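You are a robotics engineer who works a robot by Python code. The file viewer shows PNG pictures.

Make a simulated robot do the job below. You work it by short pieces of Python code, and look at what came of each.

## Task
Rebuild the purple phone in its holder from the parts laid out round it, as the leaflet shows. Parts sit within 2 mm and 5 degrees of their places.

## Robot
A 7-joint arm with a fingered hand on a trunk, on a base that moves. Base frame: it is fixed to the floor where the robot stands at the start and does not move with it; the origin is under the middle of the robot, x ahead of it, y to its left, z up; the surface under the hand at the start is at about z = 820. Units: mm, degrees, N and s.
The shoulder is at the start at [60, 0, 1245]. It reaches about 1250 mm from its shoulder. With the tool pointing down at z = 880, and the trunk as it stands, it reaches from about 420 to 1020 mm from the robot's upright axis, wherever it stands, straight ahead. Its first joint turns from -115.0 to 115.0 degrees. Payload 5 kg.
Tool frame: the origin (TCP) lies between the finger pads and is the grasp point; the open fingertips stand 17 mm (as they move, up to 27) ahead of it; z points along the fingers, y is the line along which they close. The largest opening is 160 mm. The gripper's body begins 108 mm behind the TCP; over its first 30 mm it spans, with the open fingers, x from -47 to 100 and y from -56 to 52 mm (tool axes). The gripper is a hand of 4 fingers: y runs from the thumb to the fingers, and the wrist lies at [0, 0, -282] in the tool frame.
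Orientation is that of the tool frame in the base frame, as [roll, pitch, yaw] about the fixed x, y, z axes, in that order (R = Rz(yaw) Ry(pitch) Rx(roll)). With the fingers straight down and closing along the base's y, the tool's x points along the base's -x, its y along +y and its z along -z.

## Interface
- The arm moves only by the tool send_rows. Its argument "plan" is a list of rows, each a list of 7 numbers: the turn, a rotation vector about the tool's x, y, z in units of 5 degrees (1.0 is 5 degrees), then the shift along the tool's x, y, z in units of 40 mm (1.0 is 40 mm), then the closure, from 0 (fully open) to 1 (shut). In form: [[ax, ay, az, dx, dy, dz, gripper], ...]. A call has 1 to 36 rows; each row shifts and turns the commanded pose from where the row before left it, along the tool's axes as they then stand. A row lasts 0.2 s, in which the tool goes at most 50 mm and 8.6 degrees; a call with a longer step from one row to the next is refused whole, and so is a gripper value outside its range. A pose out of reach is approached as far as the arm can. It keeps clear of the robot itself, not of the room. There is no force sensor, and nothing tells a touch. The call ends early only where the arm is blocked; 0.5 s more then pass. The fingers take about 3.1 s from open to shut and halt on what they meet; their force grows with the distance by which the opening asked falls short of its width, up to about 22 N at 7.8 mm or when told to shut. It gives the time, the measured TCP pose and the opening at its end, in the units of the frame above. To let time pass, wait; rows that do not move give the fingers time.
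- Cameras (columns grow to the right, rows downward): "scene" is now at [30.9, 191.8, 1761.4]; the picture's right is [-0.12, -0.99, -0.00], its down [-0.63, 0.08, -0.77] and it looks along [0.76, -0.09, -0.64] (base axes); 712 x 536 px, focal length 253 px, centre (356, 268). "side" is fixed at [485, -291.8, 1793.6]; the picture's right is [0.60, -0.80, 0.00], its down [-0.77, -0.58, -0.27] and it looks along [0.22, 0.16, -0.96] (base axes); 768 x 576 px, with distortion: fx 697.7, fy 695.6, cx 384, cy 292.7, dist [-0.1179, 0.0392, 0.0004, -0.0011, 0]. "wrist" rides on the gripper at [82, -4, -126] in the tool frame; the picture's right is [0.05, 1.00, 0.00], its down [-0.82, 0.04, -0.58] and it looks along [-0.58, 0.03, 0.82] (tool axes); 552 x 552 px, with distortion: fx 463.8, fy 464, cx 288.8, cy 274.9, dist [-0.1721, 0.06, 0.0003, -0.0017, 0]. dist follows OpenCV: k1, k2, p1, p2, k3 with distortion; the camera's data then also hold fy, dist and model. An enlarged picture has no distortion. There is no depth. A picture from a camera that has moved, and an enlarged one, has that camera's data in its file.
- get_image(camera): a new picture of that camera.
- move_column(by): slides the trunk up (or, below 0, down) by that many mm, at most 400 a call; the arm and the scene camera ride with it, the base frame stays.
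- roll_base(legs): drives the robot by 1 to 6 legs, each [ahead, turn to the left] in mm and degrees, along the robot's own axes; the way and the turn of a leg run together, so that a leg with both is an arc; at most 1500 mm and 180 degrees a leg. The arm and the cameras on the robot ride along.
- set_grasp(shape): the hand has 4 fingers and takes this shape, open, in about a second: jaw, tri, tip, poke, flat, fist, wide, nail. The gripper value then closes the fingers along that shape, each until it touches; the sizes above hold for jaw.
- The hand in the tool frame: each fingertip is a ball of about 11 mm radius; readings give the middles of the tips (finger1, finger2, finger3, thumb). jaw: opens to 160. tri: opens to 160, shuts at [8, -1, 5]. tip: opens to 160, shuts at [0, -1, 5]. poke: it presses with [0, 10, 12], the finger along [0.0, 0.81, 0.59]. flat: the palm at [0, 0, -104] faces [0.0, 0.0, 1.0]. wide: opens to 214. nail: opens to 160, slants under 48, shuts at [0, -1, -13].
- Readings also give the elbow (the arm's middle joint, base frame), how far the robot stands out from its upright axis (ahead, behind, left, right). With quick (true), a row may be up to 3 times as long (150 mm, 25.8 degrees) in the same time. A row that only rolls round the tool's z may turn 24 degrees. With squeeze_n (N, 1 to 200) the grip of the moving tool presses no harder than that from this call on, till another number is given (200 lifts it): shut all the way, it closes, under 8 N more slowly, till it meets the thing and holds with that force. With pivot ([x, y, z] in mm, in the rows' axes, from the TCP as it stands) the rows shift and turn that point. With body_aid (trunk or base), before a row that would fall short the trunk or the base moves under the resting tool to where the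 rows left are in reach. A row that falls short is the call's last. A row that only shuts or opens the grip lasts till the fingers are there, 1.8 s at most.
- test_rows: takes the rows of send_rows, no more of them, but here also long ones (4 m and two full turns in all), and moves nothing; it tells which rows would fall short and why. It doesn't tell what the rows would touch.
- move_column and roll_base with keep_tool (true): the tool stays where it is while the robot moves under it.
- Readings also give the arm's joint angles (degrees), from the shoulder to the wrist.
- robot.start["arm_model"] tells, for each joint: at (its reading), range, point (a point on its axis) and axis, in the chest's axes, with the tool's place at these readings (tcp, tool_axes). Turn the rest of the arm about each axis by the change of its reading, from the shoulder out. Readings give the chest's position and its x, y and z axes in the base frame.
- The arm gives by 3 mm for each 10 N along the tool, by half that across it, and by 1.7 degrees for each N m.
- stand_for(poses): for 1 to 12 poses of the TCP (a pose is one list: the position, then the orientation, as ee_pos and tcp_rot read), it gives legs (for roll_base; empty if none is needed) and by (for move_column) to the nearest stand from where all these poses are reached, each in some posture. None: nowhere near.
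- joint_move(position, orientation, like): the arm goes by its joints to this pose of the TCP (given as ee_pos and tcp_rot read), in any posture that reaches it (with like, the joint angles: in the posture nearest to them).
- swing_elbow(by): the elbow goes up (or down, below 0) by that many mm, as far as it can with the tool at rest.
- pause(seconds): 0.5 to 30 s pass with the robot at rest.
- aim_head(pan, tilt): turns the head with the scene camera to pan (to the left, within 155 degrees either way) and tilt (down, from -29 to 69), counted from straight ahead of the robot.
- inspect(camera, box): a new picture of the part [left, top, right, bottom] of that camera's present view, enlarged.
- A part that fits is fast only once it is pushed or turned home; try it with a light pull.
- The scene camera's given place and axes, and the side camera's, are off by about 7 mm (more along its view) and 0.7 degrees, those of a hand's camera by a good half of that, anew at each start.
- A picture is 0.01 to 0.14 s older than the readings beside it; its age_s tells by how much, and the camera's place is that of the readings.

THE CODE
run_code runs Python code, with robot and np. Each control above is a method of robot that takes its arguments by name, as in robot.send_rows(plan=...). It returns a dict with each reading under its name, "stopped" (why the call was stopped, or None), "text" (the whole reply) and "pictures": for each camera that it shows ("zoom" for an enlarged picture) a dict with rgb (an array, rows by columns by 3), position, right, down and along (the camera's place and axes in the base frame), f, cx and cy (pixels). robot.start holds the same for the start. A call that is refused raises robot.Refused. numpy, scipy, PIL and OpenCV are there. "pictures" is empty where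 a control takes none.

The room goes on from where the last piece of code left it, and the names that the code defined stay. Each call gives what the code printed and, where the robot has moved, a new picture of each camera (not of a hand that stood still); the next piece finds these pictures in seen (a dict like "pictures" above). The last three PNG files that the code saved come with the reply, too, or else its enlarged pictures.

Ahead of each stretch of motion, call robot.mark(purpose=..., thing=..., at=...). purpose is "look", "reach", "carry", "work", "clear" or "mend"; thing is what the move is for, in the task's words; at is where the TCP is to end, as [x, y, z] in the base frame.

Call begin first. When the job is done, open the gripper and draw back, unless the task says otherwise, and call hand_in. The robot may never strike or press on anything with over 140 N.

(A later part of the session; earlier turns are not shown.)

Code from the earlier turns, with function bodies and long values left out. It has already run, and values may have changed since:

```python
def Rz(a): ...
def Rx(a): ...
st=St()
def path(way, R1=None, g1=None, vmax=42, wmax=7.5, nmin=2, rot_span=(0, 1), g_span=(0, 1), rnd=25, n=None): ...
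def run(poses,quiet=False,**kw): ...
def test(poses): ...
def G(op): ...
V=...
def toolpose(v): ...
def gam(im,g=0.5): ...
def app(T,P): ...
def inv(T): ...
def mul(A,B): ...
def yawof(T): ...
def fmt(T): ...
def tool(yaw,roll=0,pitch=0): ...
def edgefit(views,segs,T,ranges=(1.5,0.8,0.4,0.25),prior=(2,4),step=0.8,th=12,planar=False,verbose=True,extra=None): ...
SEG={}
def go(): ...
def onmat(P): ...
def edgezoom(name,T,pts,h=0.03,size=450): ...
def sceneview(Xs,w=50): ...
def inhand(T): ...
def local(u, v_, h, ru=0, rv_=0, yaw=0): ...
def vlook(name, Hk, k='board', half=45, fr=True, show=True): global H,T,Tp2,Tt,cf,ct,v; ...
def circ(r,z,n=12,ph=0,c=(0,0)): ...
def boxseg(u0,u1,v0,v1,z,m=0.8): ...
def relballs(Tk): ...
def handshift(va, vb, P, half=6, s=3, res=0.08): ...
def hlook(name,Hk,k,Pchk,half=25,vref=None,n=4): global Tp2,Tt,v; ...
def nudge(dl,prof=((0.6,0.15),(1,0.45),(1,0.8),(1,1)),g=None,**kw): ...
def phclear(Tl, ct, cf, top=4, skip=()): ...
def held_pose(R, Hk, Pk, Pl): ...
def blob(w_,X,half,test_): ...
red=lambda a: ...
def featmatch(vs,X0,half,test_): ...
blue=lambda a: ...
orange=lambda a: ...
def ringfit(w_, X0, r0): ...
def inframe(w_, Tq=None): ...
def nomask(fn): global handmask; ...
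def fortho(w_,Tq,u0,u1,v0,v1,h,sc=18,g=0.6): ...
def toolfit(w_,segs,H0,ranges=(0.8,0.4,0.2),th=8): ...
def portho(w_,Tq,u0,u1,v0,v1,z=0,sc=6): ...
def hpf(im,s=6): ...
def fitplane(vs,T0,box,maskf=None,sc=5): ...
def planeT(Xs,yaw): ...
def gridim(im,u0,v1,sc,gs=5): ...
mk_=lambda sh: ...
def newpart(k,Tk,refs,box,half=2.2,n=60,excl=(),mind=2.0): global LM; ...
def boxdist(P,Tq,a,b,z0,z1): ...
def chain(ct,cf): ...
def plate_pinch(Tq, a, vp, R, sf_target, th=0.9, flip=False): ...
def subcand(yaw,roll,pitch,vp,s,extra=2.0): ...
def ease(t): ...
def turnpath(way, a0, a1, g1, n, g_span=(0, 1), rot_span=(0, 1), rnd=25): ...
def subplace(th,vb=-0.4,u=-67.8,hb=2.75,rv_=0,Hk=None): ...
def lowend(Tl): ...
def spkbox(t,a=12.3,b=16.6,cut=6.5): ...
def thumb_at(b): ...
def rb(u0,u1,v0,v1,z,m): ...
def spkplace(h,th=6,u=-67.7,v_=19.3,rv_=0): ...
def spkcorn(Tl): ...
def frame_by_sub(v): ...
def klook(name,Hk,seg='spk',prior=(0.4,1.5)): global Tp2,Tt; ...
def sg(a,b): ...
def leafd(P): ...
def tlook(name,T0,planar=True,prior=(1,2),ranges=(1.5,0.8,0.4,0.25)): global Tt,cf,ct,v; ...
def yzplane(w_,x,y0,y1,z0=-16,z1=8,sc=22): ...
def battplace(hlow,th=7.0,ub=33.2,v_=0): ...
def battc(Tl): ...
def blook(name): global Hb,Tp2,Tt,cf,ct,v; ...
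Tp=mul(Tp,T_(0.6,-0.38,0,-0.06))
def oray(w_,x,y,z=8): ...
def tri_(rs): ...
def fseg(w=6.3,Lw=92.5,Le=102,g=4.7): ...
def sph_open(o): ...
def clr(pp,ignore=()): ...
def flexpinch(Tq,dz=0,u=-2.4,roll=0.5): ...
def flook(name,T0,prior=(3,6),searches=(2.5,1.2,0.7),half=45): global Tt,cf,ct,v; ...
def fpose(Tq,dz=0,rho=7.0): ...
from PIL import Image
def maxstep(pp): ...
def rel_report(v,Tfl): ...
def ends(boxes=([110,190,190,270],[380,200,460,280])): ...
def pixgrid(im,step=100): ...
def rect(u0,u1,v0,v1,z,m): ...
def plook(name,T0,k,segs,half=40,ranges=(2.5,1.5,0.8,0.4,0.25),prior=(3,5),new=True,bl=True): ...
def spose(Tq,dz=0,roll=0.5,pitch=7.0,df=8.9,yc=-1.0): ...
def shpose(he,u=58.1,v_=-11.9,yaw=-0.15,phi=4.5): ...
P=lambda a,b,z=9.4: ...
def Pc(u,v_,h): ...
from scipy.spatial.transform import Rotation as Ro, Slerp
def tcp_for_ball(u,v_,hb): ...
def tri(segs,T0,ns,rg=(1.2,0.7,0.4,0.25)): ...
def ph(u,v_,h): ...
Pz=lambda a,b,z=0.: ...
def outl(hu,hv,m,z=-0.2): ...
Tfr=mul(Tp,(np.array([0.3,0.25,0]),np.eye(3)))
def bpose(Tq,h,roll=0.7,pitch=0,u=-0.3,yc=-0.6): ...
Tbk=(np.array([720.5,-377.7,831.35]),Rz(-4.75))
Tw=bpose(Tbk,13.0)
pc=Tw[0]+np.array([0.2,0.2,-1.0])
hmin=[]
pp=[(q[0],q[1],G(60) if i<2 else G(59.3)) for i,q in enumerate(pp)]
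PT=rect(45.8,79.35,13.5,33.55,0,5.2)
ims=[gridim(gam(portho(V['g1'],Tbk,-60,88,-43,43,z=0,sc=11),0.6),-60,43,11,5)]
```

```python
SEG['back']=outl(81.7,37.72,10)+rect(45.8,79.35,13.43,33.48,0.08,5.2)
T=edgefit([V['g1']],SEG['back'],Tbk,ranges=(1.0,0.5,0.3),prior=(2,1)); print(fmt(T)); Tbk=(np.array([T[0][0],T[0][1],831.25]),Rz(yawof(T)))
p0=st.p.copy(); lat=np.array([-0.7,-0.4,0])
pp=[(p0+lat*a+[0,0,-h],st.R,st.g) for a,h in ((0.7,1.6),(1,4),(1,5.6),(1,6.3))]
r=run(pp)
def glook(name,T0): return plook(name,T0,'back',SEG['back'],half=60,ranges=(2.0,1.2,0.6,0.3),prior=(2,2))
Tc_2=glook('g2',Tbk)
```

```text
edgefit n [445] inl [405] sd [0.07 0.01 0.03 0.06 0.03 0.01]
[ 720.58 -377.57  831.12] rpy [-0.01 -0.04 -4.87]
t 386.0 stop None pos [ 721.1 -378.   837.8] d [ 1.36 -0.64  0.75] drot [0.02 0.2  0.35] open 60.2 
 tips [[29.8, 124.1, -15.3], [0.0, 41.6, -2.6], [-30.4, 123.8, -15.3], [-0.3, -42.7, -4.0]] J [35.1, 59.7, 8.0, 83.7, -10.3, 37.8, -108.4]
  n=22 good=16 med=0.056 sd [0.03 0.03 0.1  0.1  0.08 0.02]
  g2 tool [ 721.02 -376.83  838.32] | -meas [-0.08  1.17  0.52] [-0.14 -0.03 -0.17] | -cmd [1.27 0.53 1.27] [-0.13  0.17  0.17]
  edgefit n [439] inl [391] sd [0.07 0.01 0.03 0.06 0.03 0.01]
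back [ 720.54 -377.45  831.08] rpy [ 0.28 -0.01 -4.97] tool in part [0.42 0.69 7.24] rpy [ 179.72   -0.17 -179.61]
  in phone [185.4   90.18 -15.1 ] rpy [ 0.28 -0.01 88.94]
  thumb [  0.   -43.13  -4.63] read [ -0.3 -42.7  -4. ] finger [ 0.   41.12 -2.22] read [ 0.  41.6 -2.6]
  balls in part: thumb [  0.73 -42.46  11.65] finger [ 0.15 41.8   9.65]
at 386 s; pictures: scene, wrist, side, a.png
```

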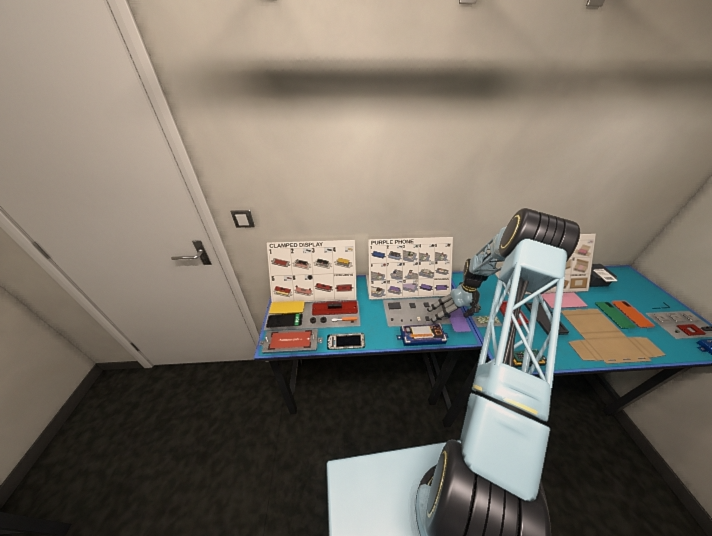

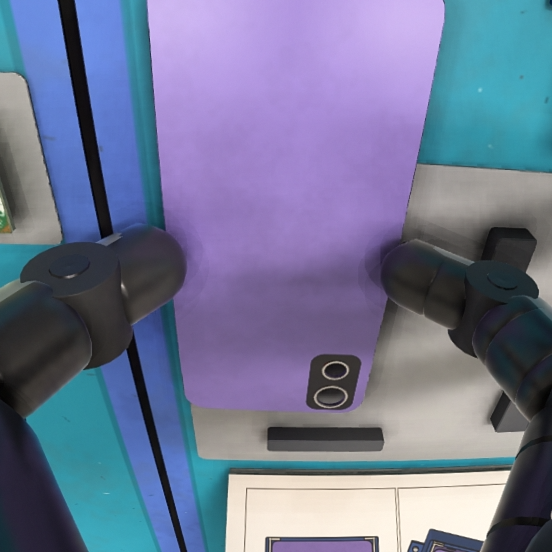

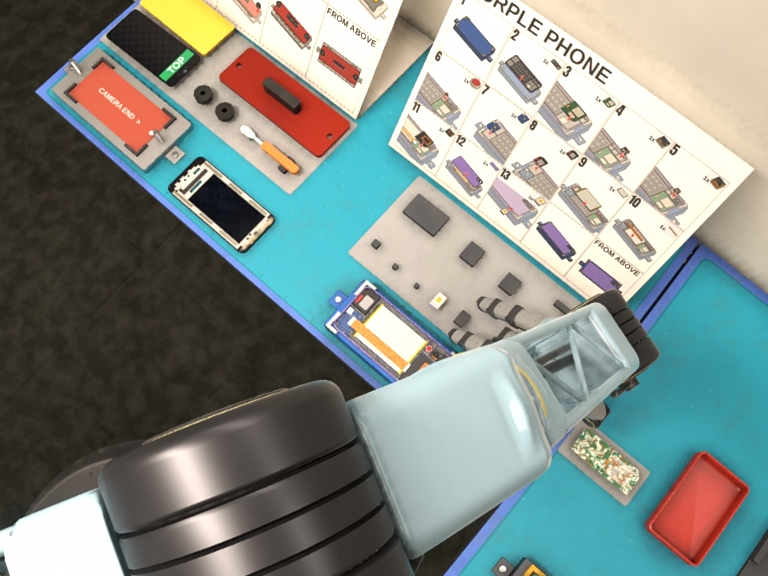

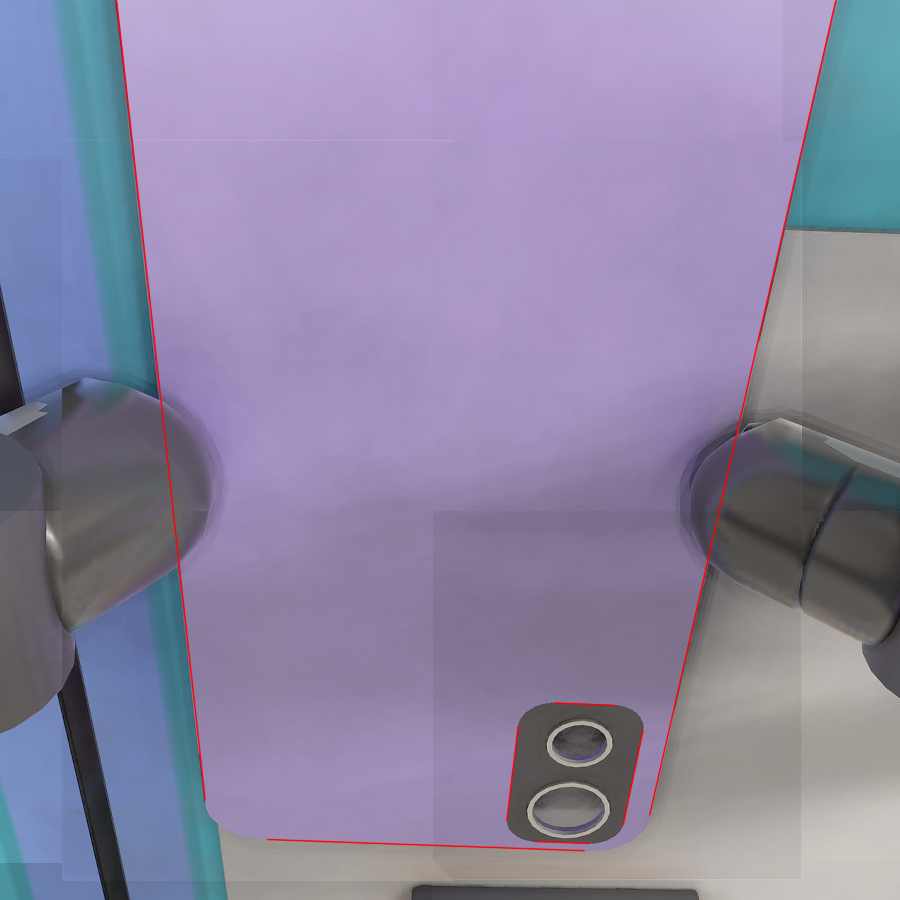

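```python
p0=st.p.copy()
pp=[(p0+[-0.2*a,-0.2*a,-h],st.R,G(o)) for a,h,o in ((0.5,0.7,59.3),(1,1.2,56),(1,1.4,53),(1,1.4,53),(1,1.4,53),(1,1.4,53))]
r=run(pp,squeeze_n=5.5)
Tc_3=glook('g3',Tbk)
```

```text
t 387.5 stop None pos [ 720.3 -378.9  836.4] d [ 0.76 -1.34  0.75] drot [-0.09  0.11  0.35] open 57.3 
 tips [[29.7, 101.3, 2.1], [-0.5, 36.5, -4.7], [-29.5, 100.9, 2.1], [0.2, -39.8, -6.5]] J [35.1, 59.7, 7.9, 83.7, -10.4, 37.6, -108.3]
  n=8 good=7 med=0.013 sd [0.02 0.07 0.11 0.03 0.05 0.03]
  g3 tool [ 720.77 -377.36  837.4 ] | -meas [0.47 1.54 1.  ] [ 0.04 -0.05 -0.08] | -cmd [1.22 0.2  1.75] [-0.06  0.06  0.27]
  edgefit n [427] inl [365] sd [0.07 0.01 0.03 0.06 0.03 0.01]
back [ 720.34 -379.48  831.53] rpy [ 1.2  -0.05 -4.49] tool in part [0.26 2.27 5.82] rpy [-179.44   -0.11 -179.99]
  in phone [187.44  90.12 -14.65] rpy [ 1.2  -0.05 89.42]
  thumb [  0.   -40.54  -6.11] read [  0.2 -39.8  -6.5] finger [ 0.   37.95 -4.13] read [-0.5 36.5 -4.7]
  balls in part: thumb [  0.28 -38.2   12.32] finger [ 0.26 40.26  9.58]
at 388 s; pictures: scene, wrist, side, a.png
```

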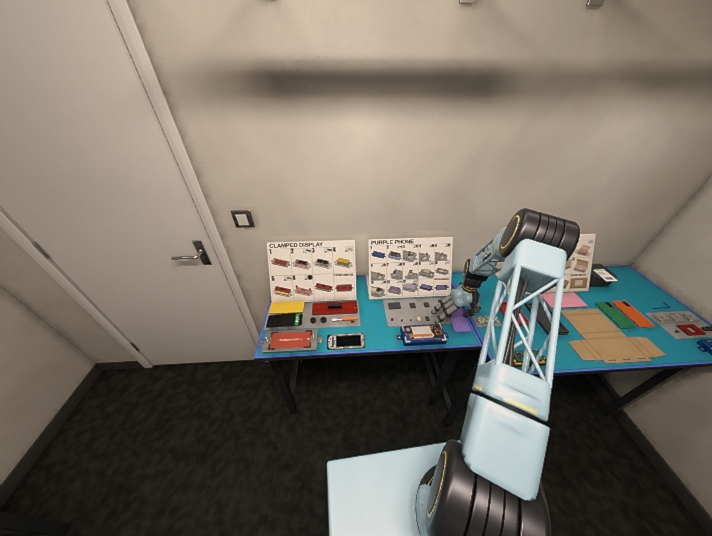

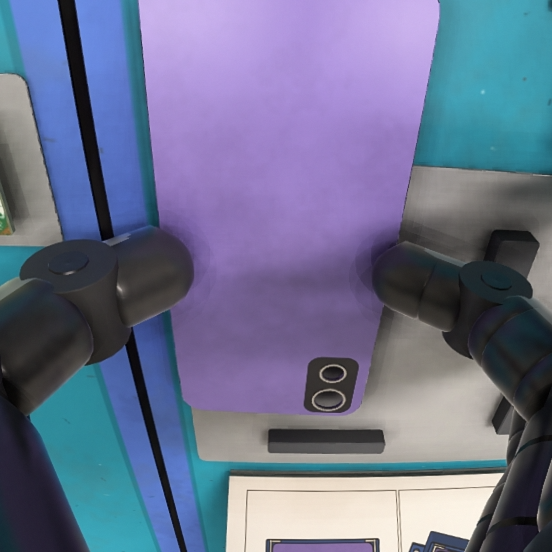

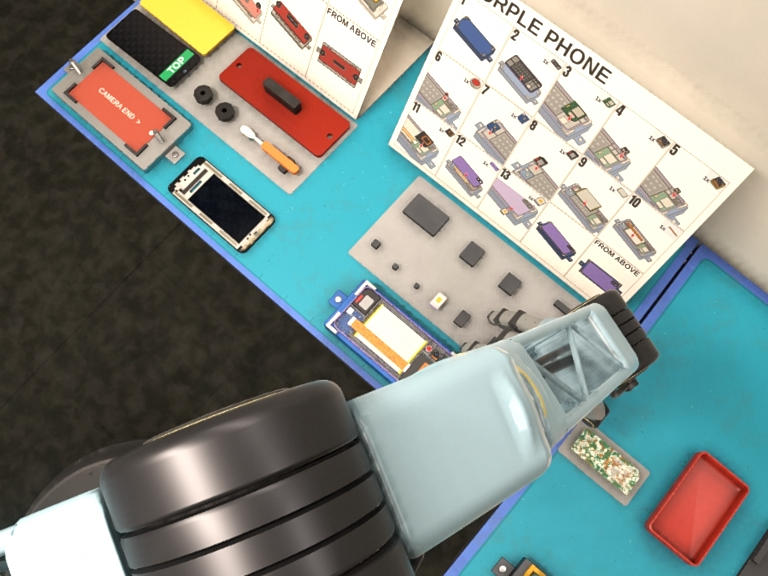

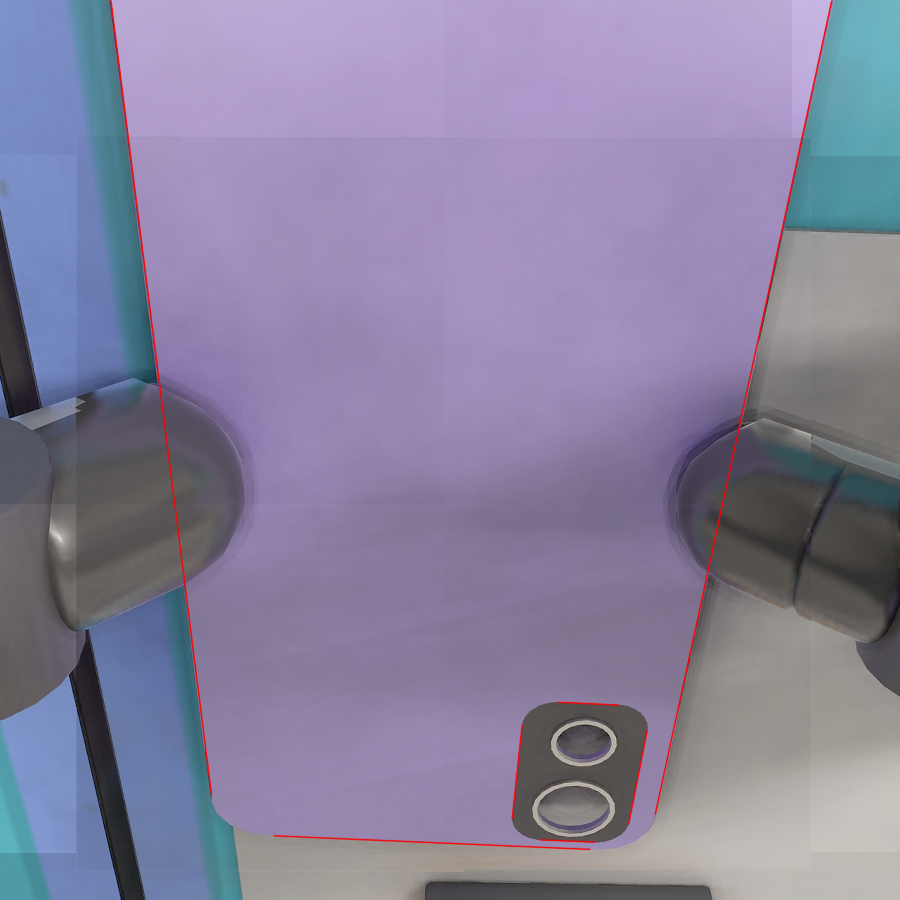

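```python
Hc=mul(inv(toolpose(V['g3'])),Tc_3)
robot.mark(purpose='carry',thing='back cover',at=[float(x) for x in app(Tfr,np.array([0,0,17.5]))])
p0=st.p.copy()
pp=[(p0+[0,0,h],st.R,st.g) for h in (1.2,3.2,6,8.3,9)]
r=run(pp)
Tc_4=glook('g4',lambda Tt:mul(Tt,Hc))
```

```text
t 389.0 stop None pos [ 719.1 -378.9  846. ] d [-0.44 -1.34  1.35] drot [0.12 0.19 0.25] open 52.2 
 tips [[30.2, 122.6, -12.9], [-0.2, 36.3, -7.8], [-29.6, 123.6, -13.1], [0.3, -38.9, -9.7]] J [35.4, 59.0, 8.1, 84.0, -10.3, 38.2, -108.5]
  n=11 good=7 med=0.033 sd [0.03 0.07 0.11 0.04 0.05 0.03]
  g4 tool [ 719.16 -378.27  845.4 ] | -meas [ 0.06  0.63 -0.6 ] [-0.05 -0.1  -0.02] | -cmd [-0.38 -0.7   0.75] [0.06 0.09 0.23]
  edgefit n [326] inl [216] sd [0.1  0.02 0.04 0.1  0.04 0.01]
back [ 717.63 -380.16  842.14] rpy [ 0.9  -0.04 -3.9 ] tool in part [1.4  2.04 3.23] rpy [-179.86   -0.12  179.37]
  in phone [188.3   87.46  -4.04] rpy [ 0.9  -0.04 90.01]
  thumb [  0.   -38.83  -9.86] read [  0.3 -38.9  -9.7] finger [ 0.   36.78 -7.18] read [-0.2 36.3 -7.8]
  balls in part: thumb [  0.99 -36.76  13.19] finger [ 1.82 38.84 10.32]
at 389 s; pictures: scene, wrist, side, a.png
```

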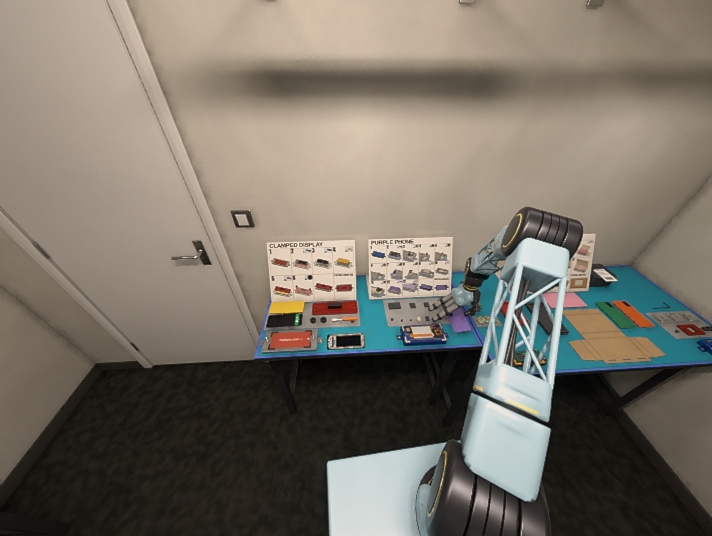

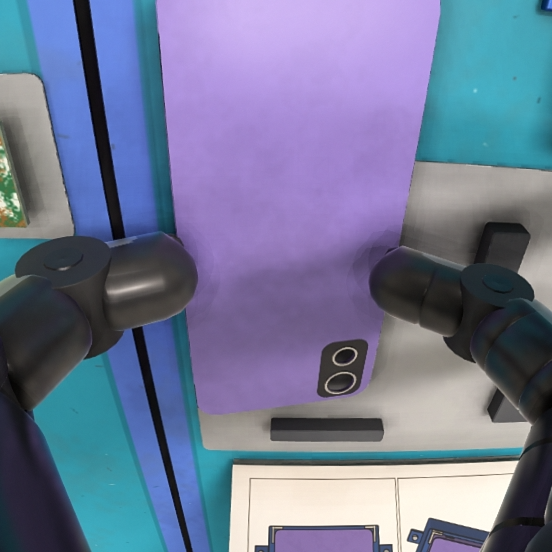

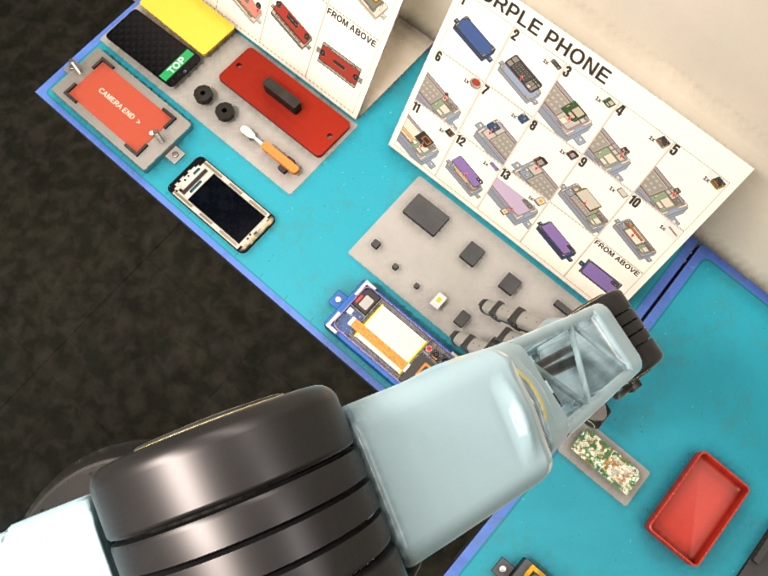

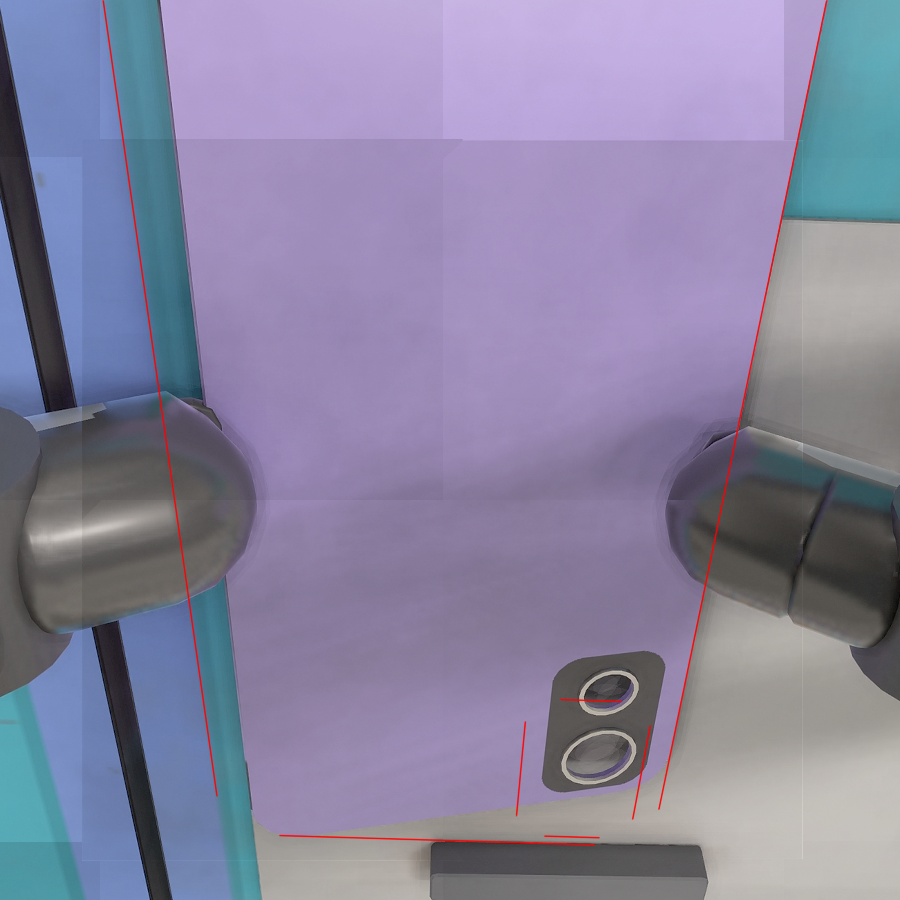

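```python
best=None
for rl in (8,12,16):
    T0_=(np.array([720.0,-377.5,831.25+23.4*np.tan(np.radians(rl))]),Rz(-4.5)@Rx(rl))
    T=edgefit([V['g4']],SEG['back'],T0_,ranges=(5,3,2,1.2,0.6,0.3),prior=(5,8)); print(rl,fmt(T))
Tc_4=plook('g4',T,'back',SEG['back'],half=60,ranges=(2,1.2,0.6,0.3),prior=(3,4),new=False)
```

```text
edgefit n [330] inl [248] sd [0.1  0.03 0.03 0.14 0.04 0.01]
8 [ 730.84 -377.8   831.69] rpy [ 1.16 -0.2  -3.93]
  edgefit n [329] inl [248] sd [0.1  0.03 0.03 0.15 0.04 0.01]
12 [ 730.86 -377.8   831.69] rpy [ 1.12 -0.2  -3.93]
  edgefit n [328] inl [215] sd [0.11 0.03 0.04 0.15 0.04 0.01]
16 [ 729.94 -377.85  831.98] rpy [ 1.2  -0.54 -4.04]
  edgefit n [331] inl [264] sd [0.1  0.03 0.03 0.15 0.04 0.01]
back [ 731.43 -377.6   831.77] rpy [-0.11 -0.2  -3.93] tool in part [-12.14  -1.53  13.67] rpy [179.13  -0.29 179.41]
  in phone [184.81 101.05 -14.41] rpy [-0.11 -0.2  89.98]
  thumb [  0.   -38.83  -9.86] read [  0.3 -38.9  -9.7] finger [ 0.   36.78 -7.18] read [-0.2 36.3 -7.8]
  balls in part: thumb [-12.5  -40.5   22.95] finger [-11.72  35.14  21.41]
at 389 s; pictures: a.png
```

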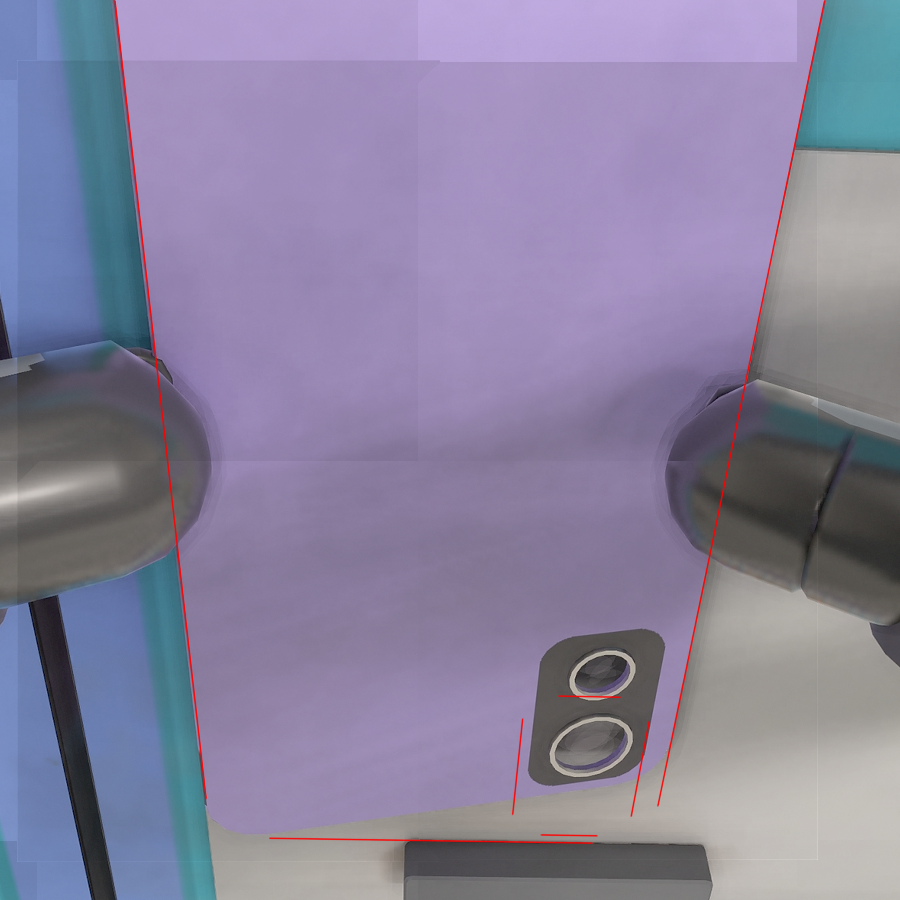

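```python
for rl in (-9,-12,-15):
    T0_=(np.array([720.0,-374,831.25+23.4*np.tan(np.radians(-rl))]),Rz(-4.3)@Rx(rl))
    T=edgefit([V['g4']],SEG['back'],T0_,ranges=(4,3,2,1.2,0.6,0.3),prior=(5,8)); print(rl,fmt(T))
    if rl==-12: Tx=T
Tc_4=plook('g4',Tx,'back',SEG['back'],half=60,ranges=(2,1.2,0.6,0.3),prior=(3,4),new=False)
```

```text
edgefit n [429] inl [368] sd [0.08 0.01 0.04 0.05 0.04 0.01]
-9 [ 719.24 -374.85  835.08] rpy [-11.11  -0.1   -3.96]
  edgefit n [429] inl [368] sd [0.08 0.01 0.04 0.05 0.04 0.01]
-12 [ 719.24 -374.85  835.08] rpy [-11.11  -0.1   -3.96]
  edgefit n [429] inl [368] sd [0.08 0.01 0.04 0.05 0.04 0.01]
-15 [ 719.24 -374.85  835.08] rpy [-11.11  -0.1   -3.96]
  edgefit n [429] inl [368] sd [0.08 0.01 0.04 0.05 0.04 0.01]
back [ 719.24 -374.85  835.08] rpy [-11.11  -0.1   -3.96] tool in part [ 0.17 -5.34  9.47] rpy [168.13  -0.3  179.49]
  in phone [182.9   88.71 -11.1 ] rpy [-11.11  -0.1   89.95]
  thumb [  0.   -38.83  -9.86] read [  0.3 -38.9  -9.7] finger [ 0.   36.78 -7.18] read [-0.2 36.3 -7.8]
  balls in part: thumb [ -0.18 -45.36  11.14] finger [ 0.56 29.18 24.07]
at 389 s; pictures: a.png
```

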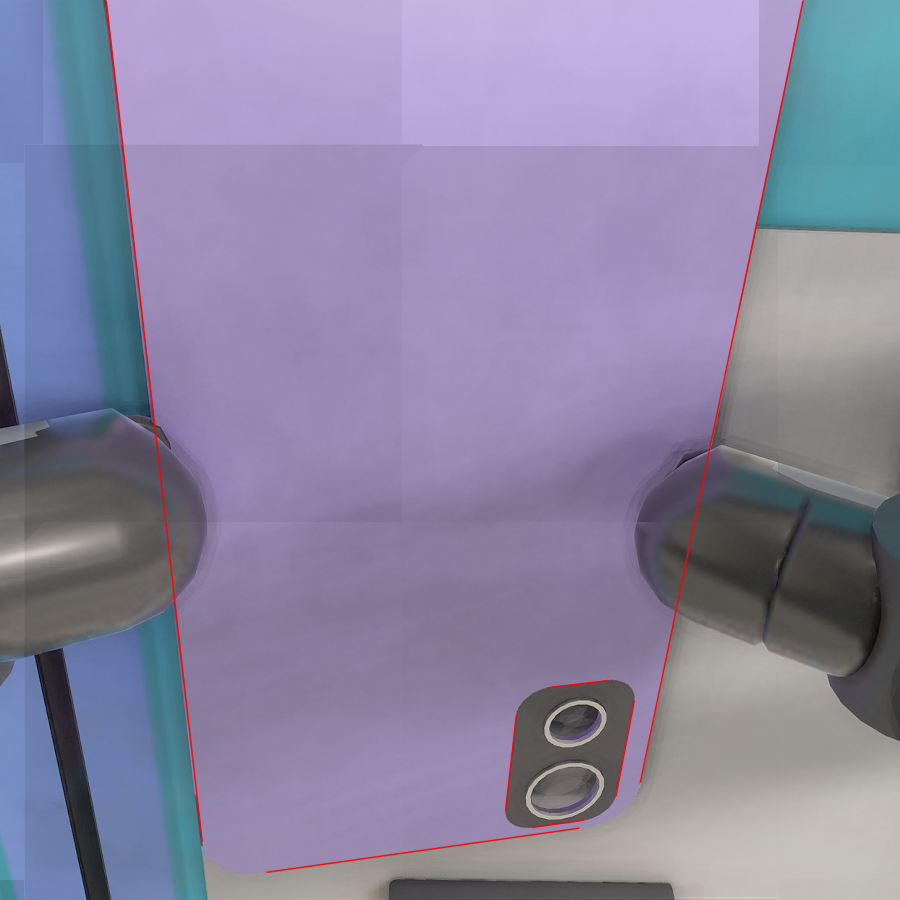

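```python
robot.mark(purpose='mend',thing='back cover',at=[720.,-374.5,844.])
p0=st.p.copy(); R0=st.R.copy(); R1=tool(-4.2,0.3,14.0)
sl=Slerp([0,1],Ro.from_matrix([R0,R1]))
seq=[((0,-0.2,-2.5),0,53),((0,-0.5,-6),0,53),((0,-0.7,-8.6),0,53),((0,-0.7,-9.2),0,53),((0,-0.7,-7.8),0,56.3),((0,-0.5,-6.8),0,56.3),((0,0.8,-2.5),0.1,59.8),((0.2,2.5,-0.3),0.4,59.8),((0.4,3.6,0),0.8,59.8),((0.5,3.9,0),1,59.8)]
pp=[(p0+np.array(d),sl(a).as_matrix(),G(o)) for d,a,o in seq]
t=test(pp)
Tw=mul(Tfr,mul((np.array([0,0,12.]),np.eye(3)),(np.array([0,0,6.4]),tool(0,0.3,14.0)))); print(fmt(Tw)); t=test([(Tw[0],Tw[1],st.g)])
```

```text
every row is in reach
fingertips at the last pose, as now bent (base frame): [[703.0, -249.0, 866.0], [725.0, -338.0, 854.0], [761.0, -254.0, 852.0], [720.0, -413.0, 855.0]]
[ 643.44 -186.65  864.58] rpy [179.69 -14.    86.16]
every row is in reach
fingertips at the last pose, as now bent (base frame): [[768.0, -169.0, 887.0], [679.0, -191.0, 874.0], [764.0, -227.0, 872.0], [605.0, -187.0, 876.0]]
at 389 s; pictures: scene, wrist, side
```

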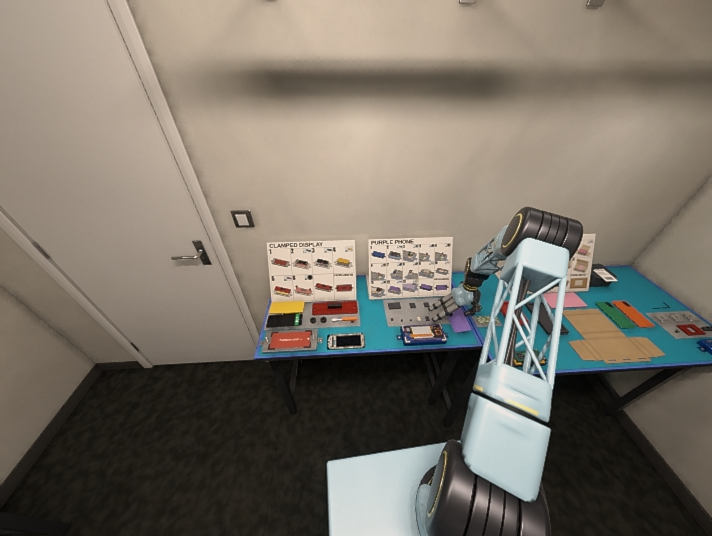

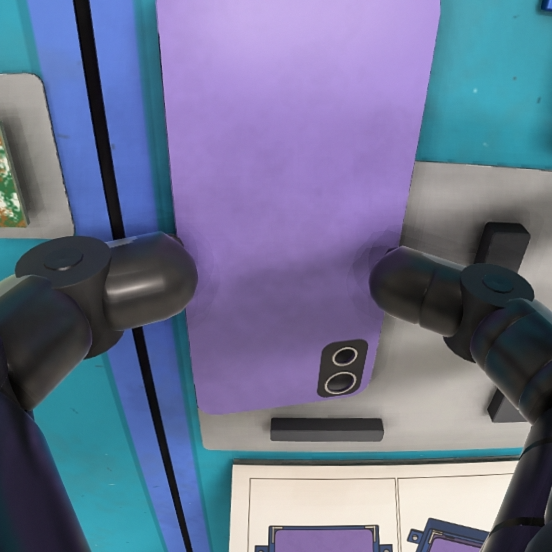

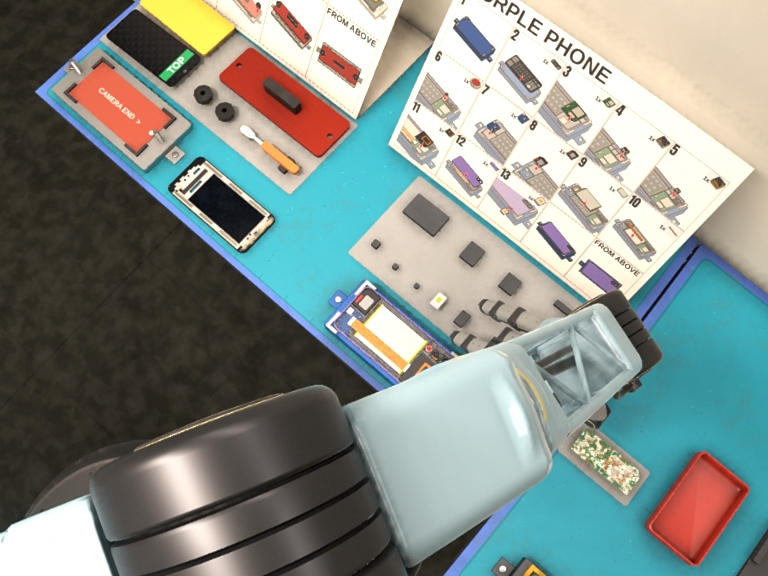

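```python
r=run(pp,squeeze_n=4.2)
Tc_5=plook('g5',(np.array([719.3,-374.5,831.25]),Rz(-4.0)),'back',SEG['back'],half=60,ranges=(4,2.5,1.2,0.6,0.3),prior=(4,2))
```

```text
t 391.5 stop None pos [ 720.  -374.7  845.9] d [-0.04 -1.04  1.25] drot [0.1  0.19 0.1 ] open 57.9 
 tips [[30.2, 122.6, -12.9], [-0.1, 40.7, -3.1], [-30.1, 124.4, -13.7], [0.2, -41.8, -5.8]] J [30.6, 64.8, 5.3, 71.1, -11.9, 58.0, -106.2]
  n=11 good=8 med=0.023 sd [0.05 0.06 0.09 0.04 0.05 0.02]
  g5 tool [ 720.36 -373.31  846.16] | -meas [0.36 1.39 0.26] [-0.1  -0.02 -0.  ] | -cmd [0.31 0.35 1.51] [0.01 0.17 0.1 ]
  edgefit n [448] inl [428] sd [0.05 0.01 0.03 0.08 0.04 0.01]
back [ 719.46 -374.53  831.07] rpy [-0.11 -0.04 -3.66] tool in part [ 0.82  1.25 15.09] rpy [179.58 -14.21 179.66]
  in phone [182.56  88.91 -15.11] rpy [-0.11 -0.04 90.25]
  thumb [  0.   -42.18  -5.21] read [  0.2 -41.8  -5.8] finger [ 0.   41.22 -2.26] read [-0.1 40.7 -3.1]
  balls in part: thumb [  1.78 -40.98  19.84] finger [ 1.69 42.45 17.57]
at 391 s; pictures: scene, wrist, side, a.png
```

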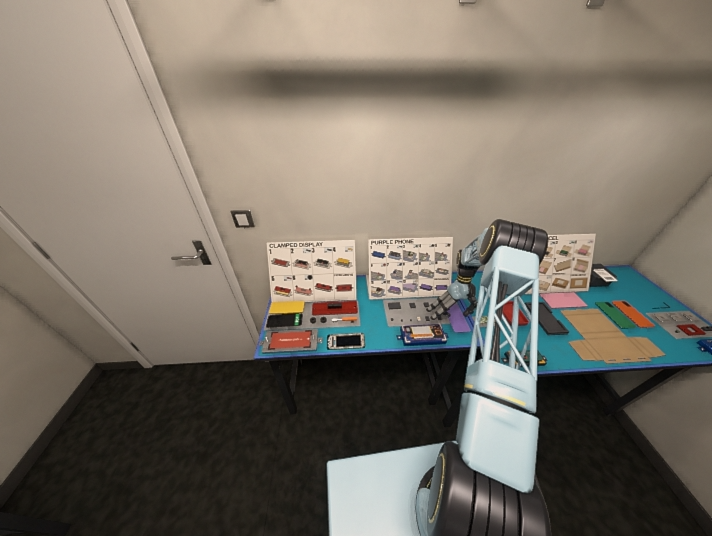

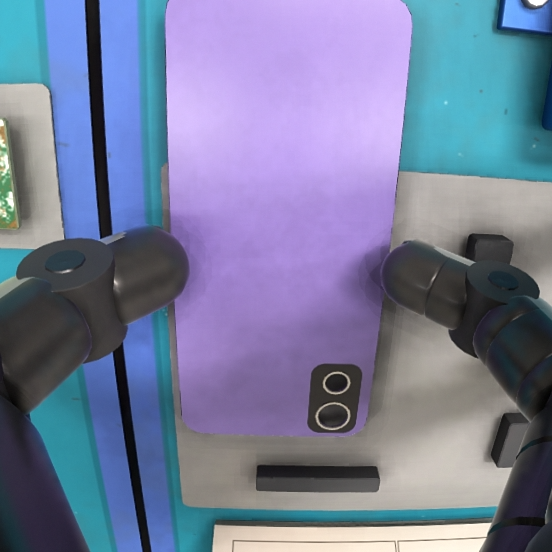

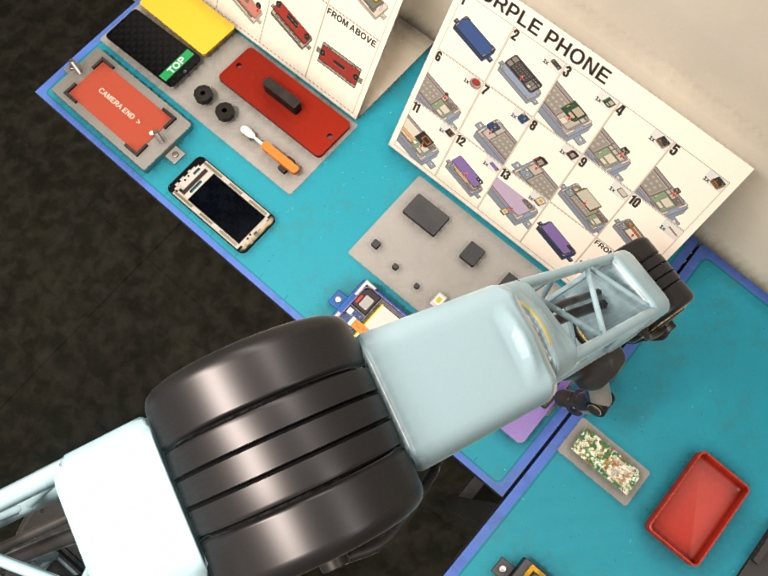

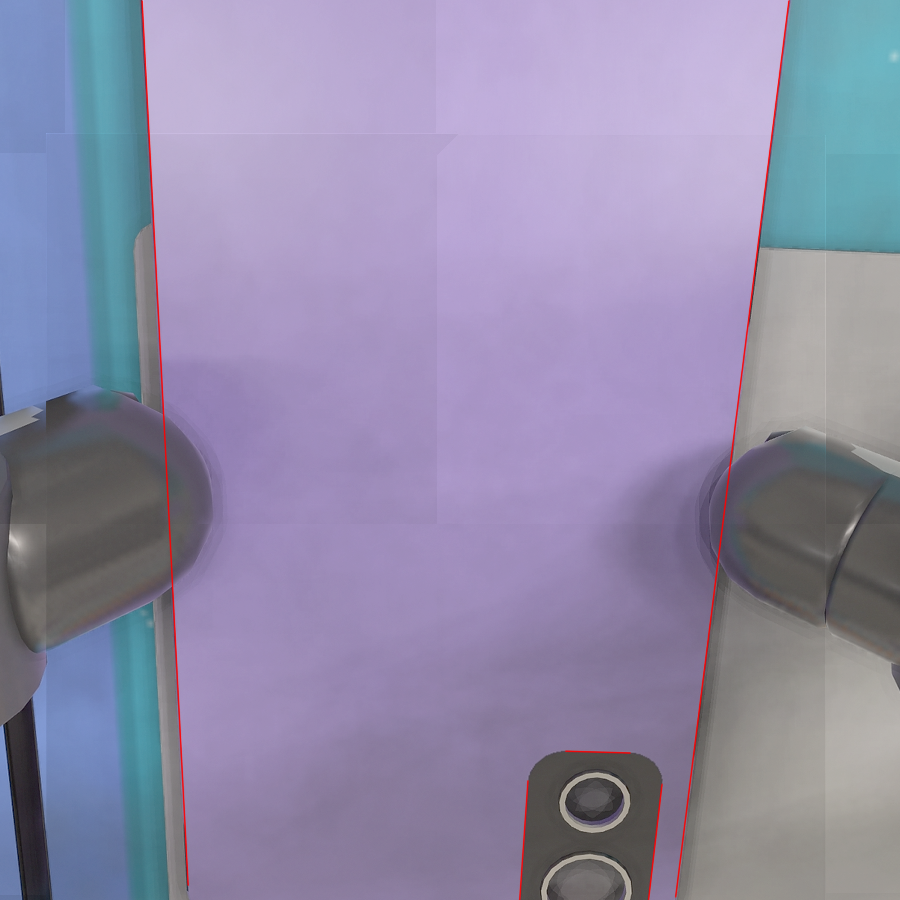

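```python
robot.mark(purpose='reach',thing='back cover',at=[717.8,-374.2,837.3])
p0=st.p.copy(); lat=Tc_5[1]@np.array([-2.6,-1.0,0]); R1=Rz(0.3)@st.R
pp=[(p0+lat*a+[0,0,-h],R1,st.g) for a,h in ((0.6,1.5),(1,4),(1,6.3),(1,7.5))]
r=run(pp)
Tc_6=glook('g6',Tc_5)
```

```text
t 392.5 stop None pos [ 718.9 -372.8  837.9] d [1.51 1.69 0.75] drot [-0.01  0.   -0.17] open 57.9 
 tips [[30.2, 122.6, -12.9], [-0.1, 40.7, -3.1], [-30.1, 124.4, -13.7], [0.2, -41.8, -5.8]] J [30.6, 65.3, 5.2, 71.2, -12.0, 57.4, -106.1]
  n=11 good=8 med=0.019 sd [0.04 0.06 0.09 0.03 0.04 0.02]
  g6 tool [ 718.74 -373.41  838.89] | -meas [-0.16 -0.61  0.99] [-0.13  0.18 -0.02] | -cmd [1.35 1.08 1.74] [-0.14  0.18 -0.19]
  edgefit n [444] inl [414] sd [0.05 0.01 0.03 0.08 0.03 0.01]
back [ 719.45 -374.54  831.19] rpy [-0.15  0.   -3.66] tool in part [-0.78  1.06  7.71] rpy [179.69 -14.17 179.64]
  in phone [182.57  88.9  -14.99] rpy [-0.15  0.   90.25]
  thumb [  0.   -42.19  -4.99] read [  0.2 -41.8  -5.8] finger [ 0.   41.2  -2.41] read [-0.1 40.7 -3.1]
  balls in part: thumb [  0.12 -41.16  12.33] finger [ 0.12 42.24 10.26]
at 393 s; pictures: scene, wrist, side, a.png
```

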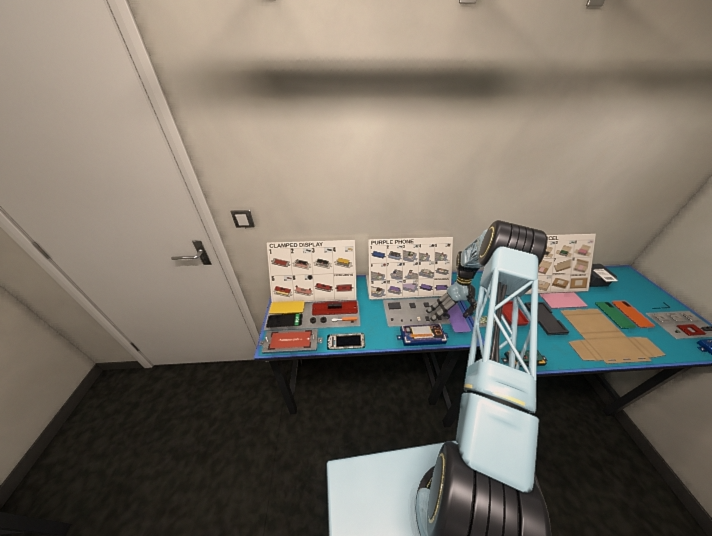

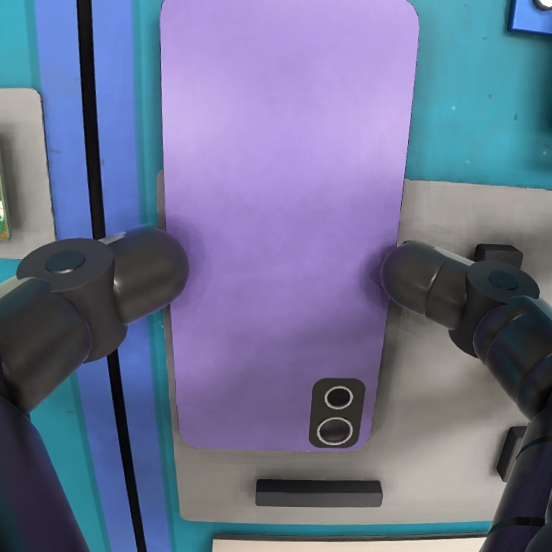

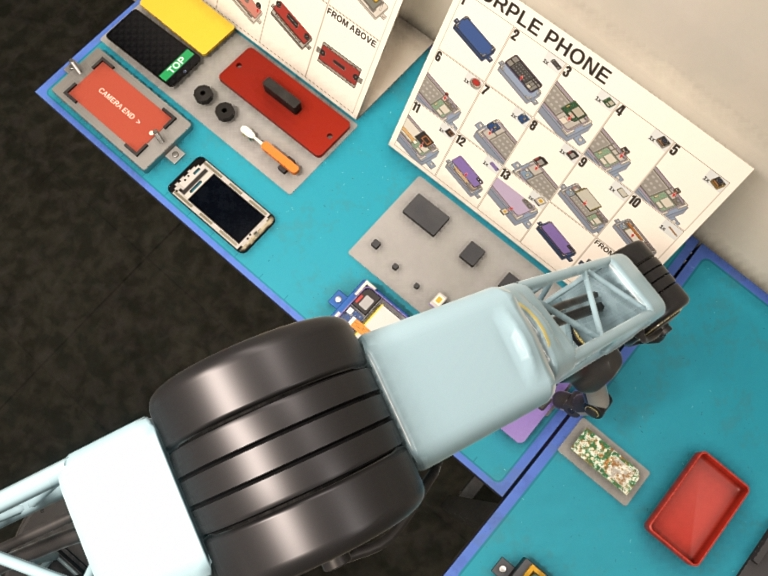

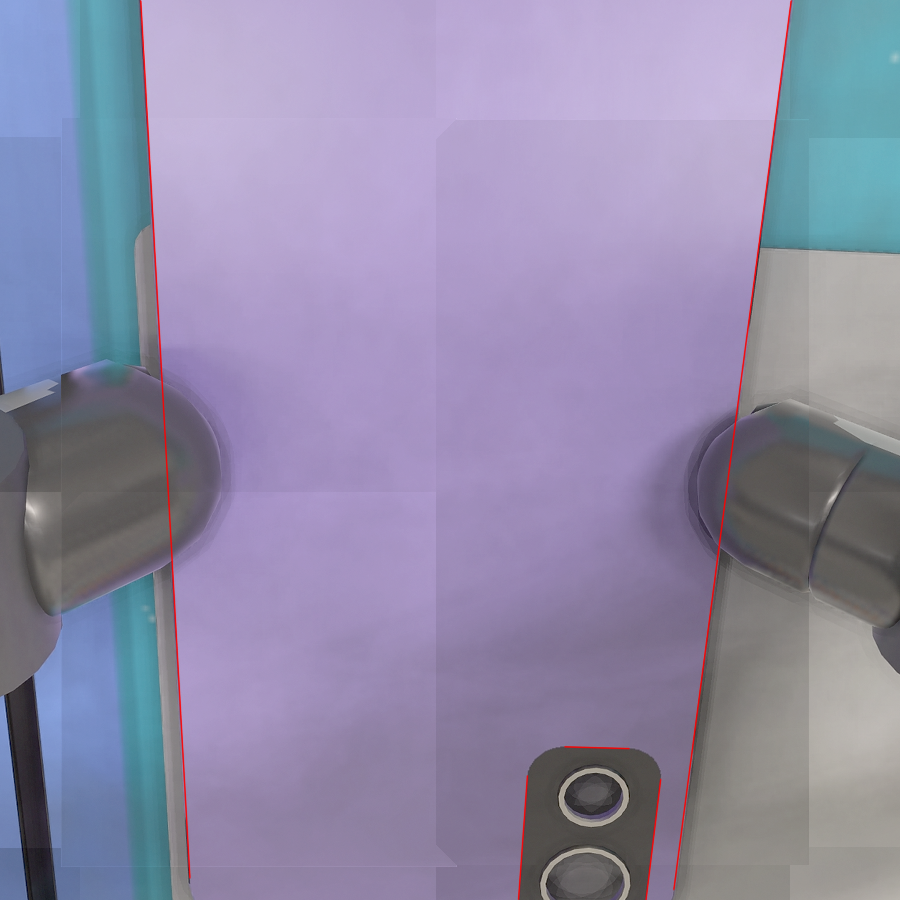

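```python
p0=st.p.copy(); lat=Tc_6[1]@np.array([-1.0,-0.4,0])
pp=[(p0+lat*a+[0,0,-h],st.R,G(o)) for a,h,o in ((1,0.7,59.8),(1,1.3,59.8),(1,1.7,56.5),(1,1.9,53),(1,1.9,53),(1,1.9,53),(1,1.9,53))]
r=run(pp,squeeze_n=4.2)
Tc_7=glook('g7',Tc_6)
ims=[]
for box in ([130,205,210,285],[350,215,430,295]):
    z=robot.inspect(camera='wrist',box=box); im=z['pictures']['zoom']['rgb']
    ims.append(np.array(Image.fromarray((255*(im/255.)**0.55).astype(np.uint8)).resize((800,800),Image.LANCZOS)))
Image.fromarray(np.hstack(ims)).save('z.png')
```

```text
t 394.0 stop None pos [ 716.3 -374.5  837.1] d [-0.06  0.33  1.85] drot [ 0.09 -0.01 -0.2 ] open 57.9 
 tips [[29.8, 111.8, -4.9], [0.2, 40.2, -3.5], [-30.0, 114.3, -6.1], [1.4, -41.9, -7.2]] J [30.7, 65.3, 5.2, 71.4, -12.0, 57.1, -106.1]
  n=11 good=8 med=0.026 sd [0.04 0.06 0.1  0.12 0.08 0.02]
  g7 tool [ 717.05 -374.17  837.06] | -meas [ 0.75  0.33 -0.04] [ 0.13 -0.05  0.  ] | -cmd [0.69 0.66 1.81] [ 0.22 -0.05 -0.19]
  edgefit n [442] inl [415] sd [0.05 0.01 0.03 0.07 0.03 0.01]
back [ 718.59 -375.61  830.96] rpy [ 0.24 -0.22 -3.61] tool in part [-1.61  1.36  6.11] rpy [179.72 -14.19 179.58]
  in phone [183.69  88.11 -15.22] rpy [ 0.24 -0.22 90.3 ]
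  thumb [  0.   -41.79  -6.39] read [  1.4 -41.9  -7.2] finger [ 0.   40.28 -3.41] read [ 0.2 40.2 -3.5]
  balls in part: thumb [ -0.39 -40.47  12.1 ] finger [-0.43 41.62  9.61]
at 394 s; pictures: scene, wrist, side, a.png, z.png
```

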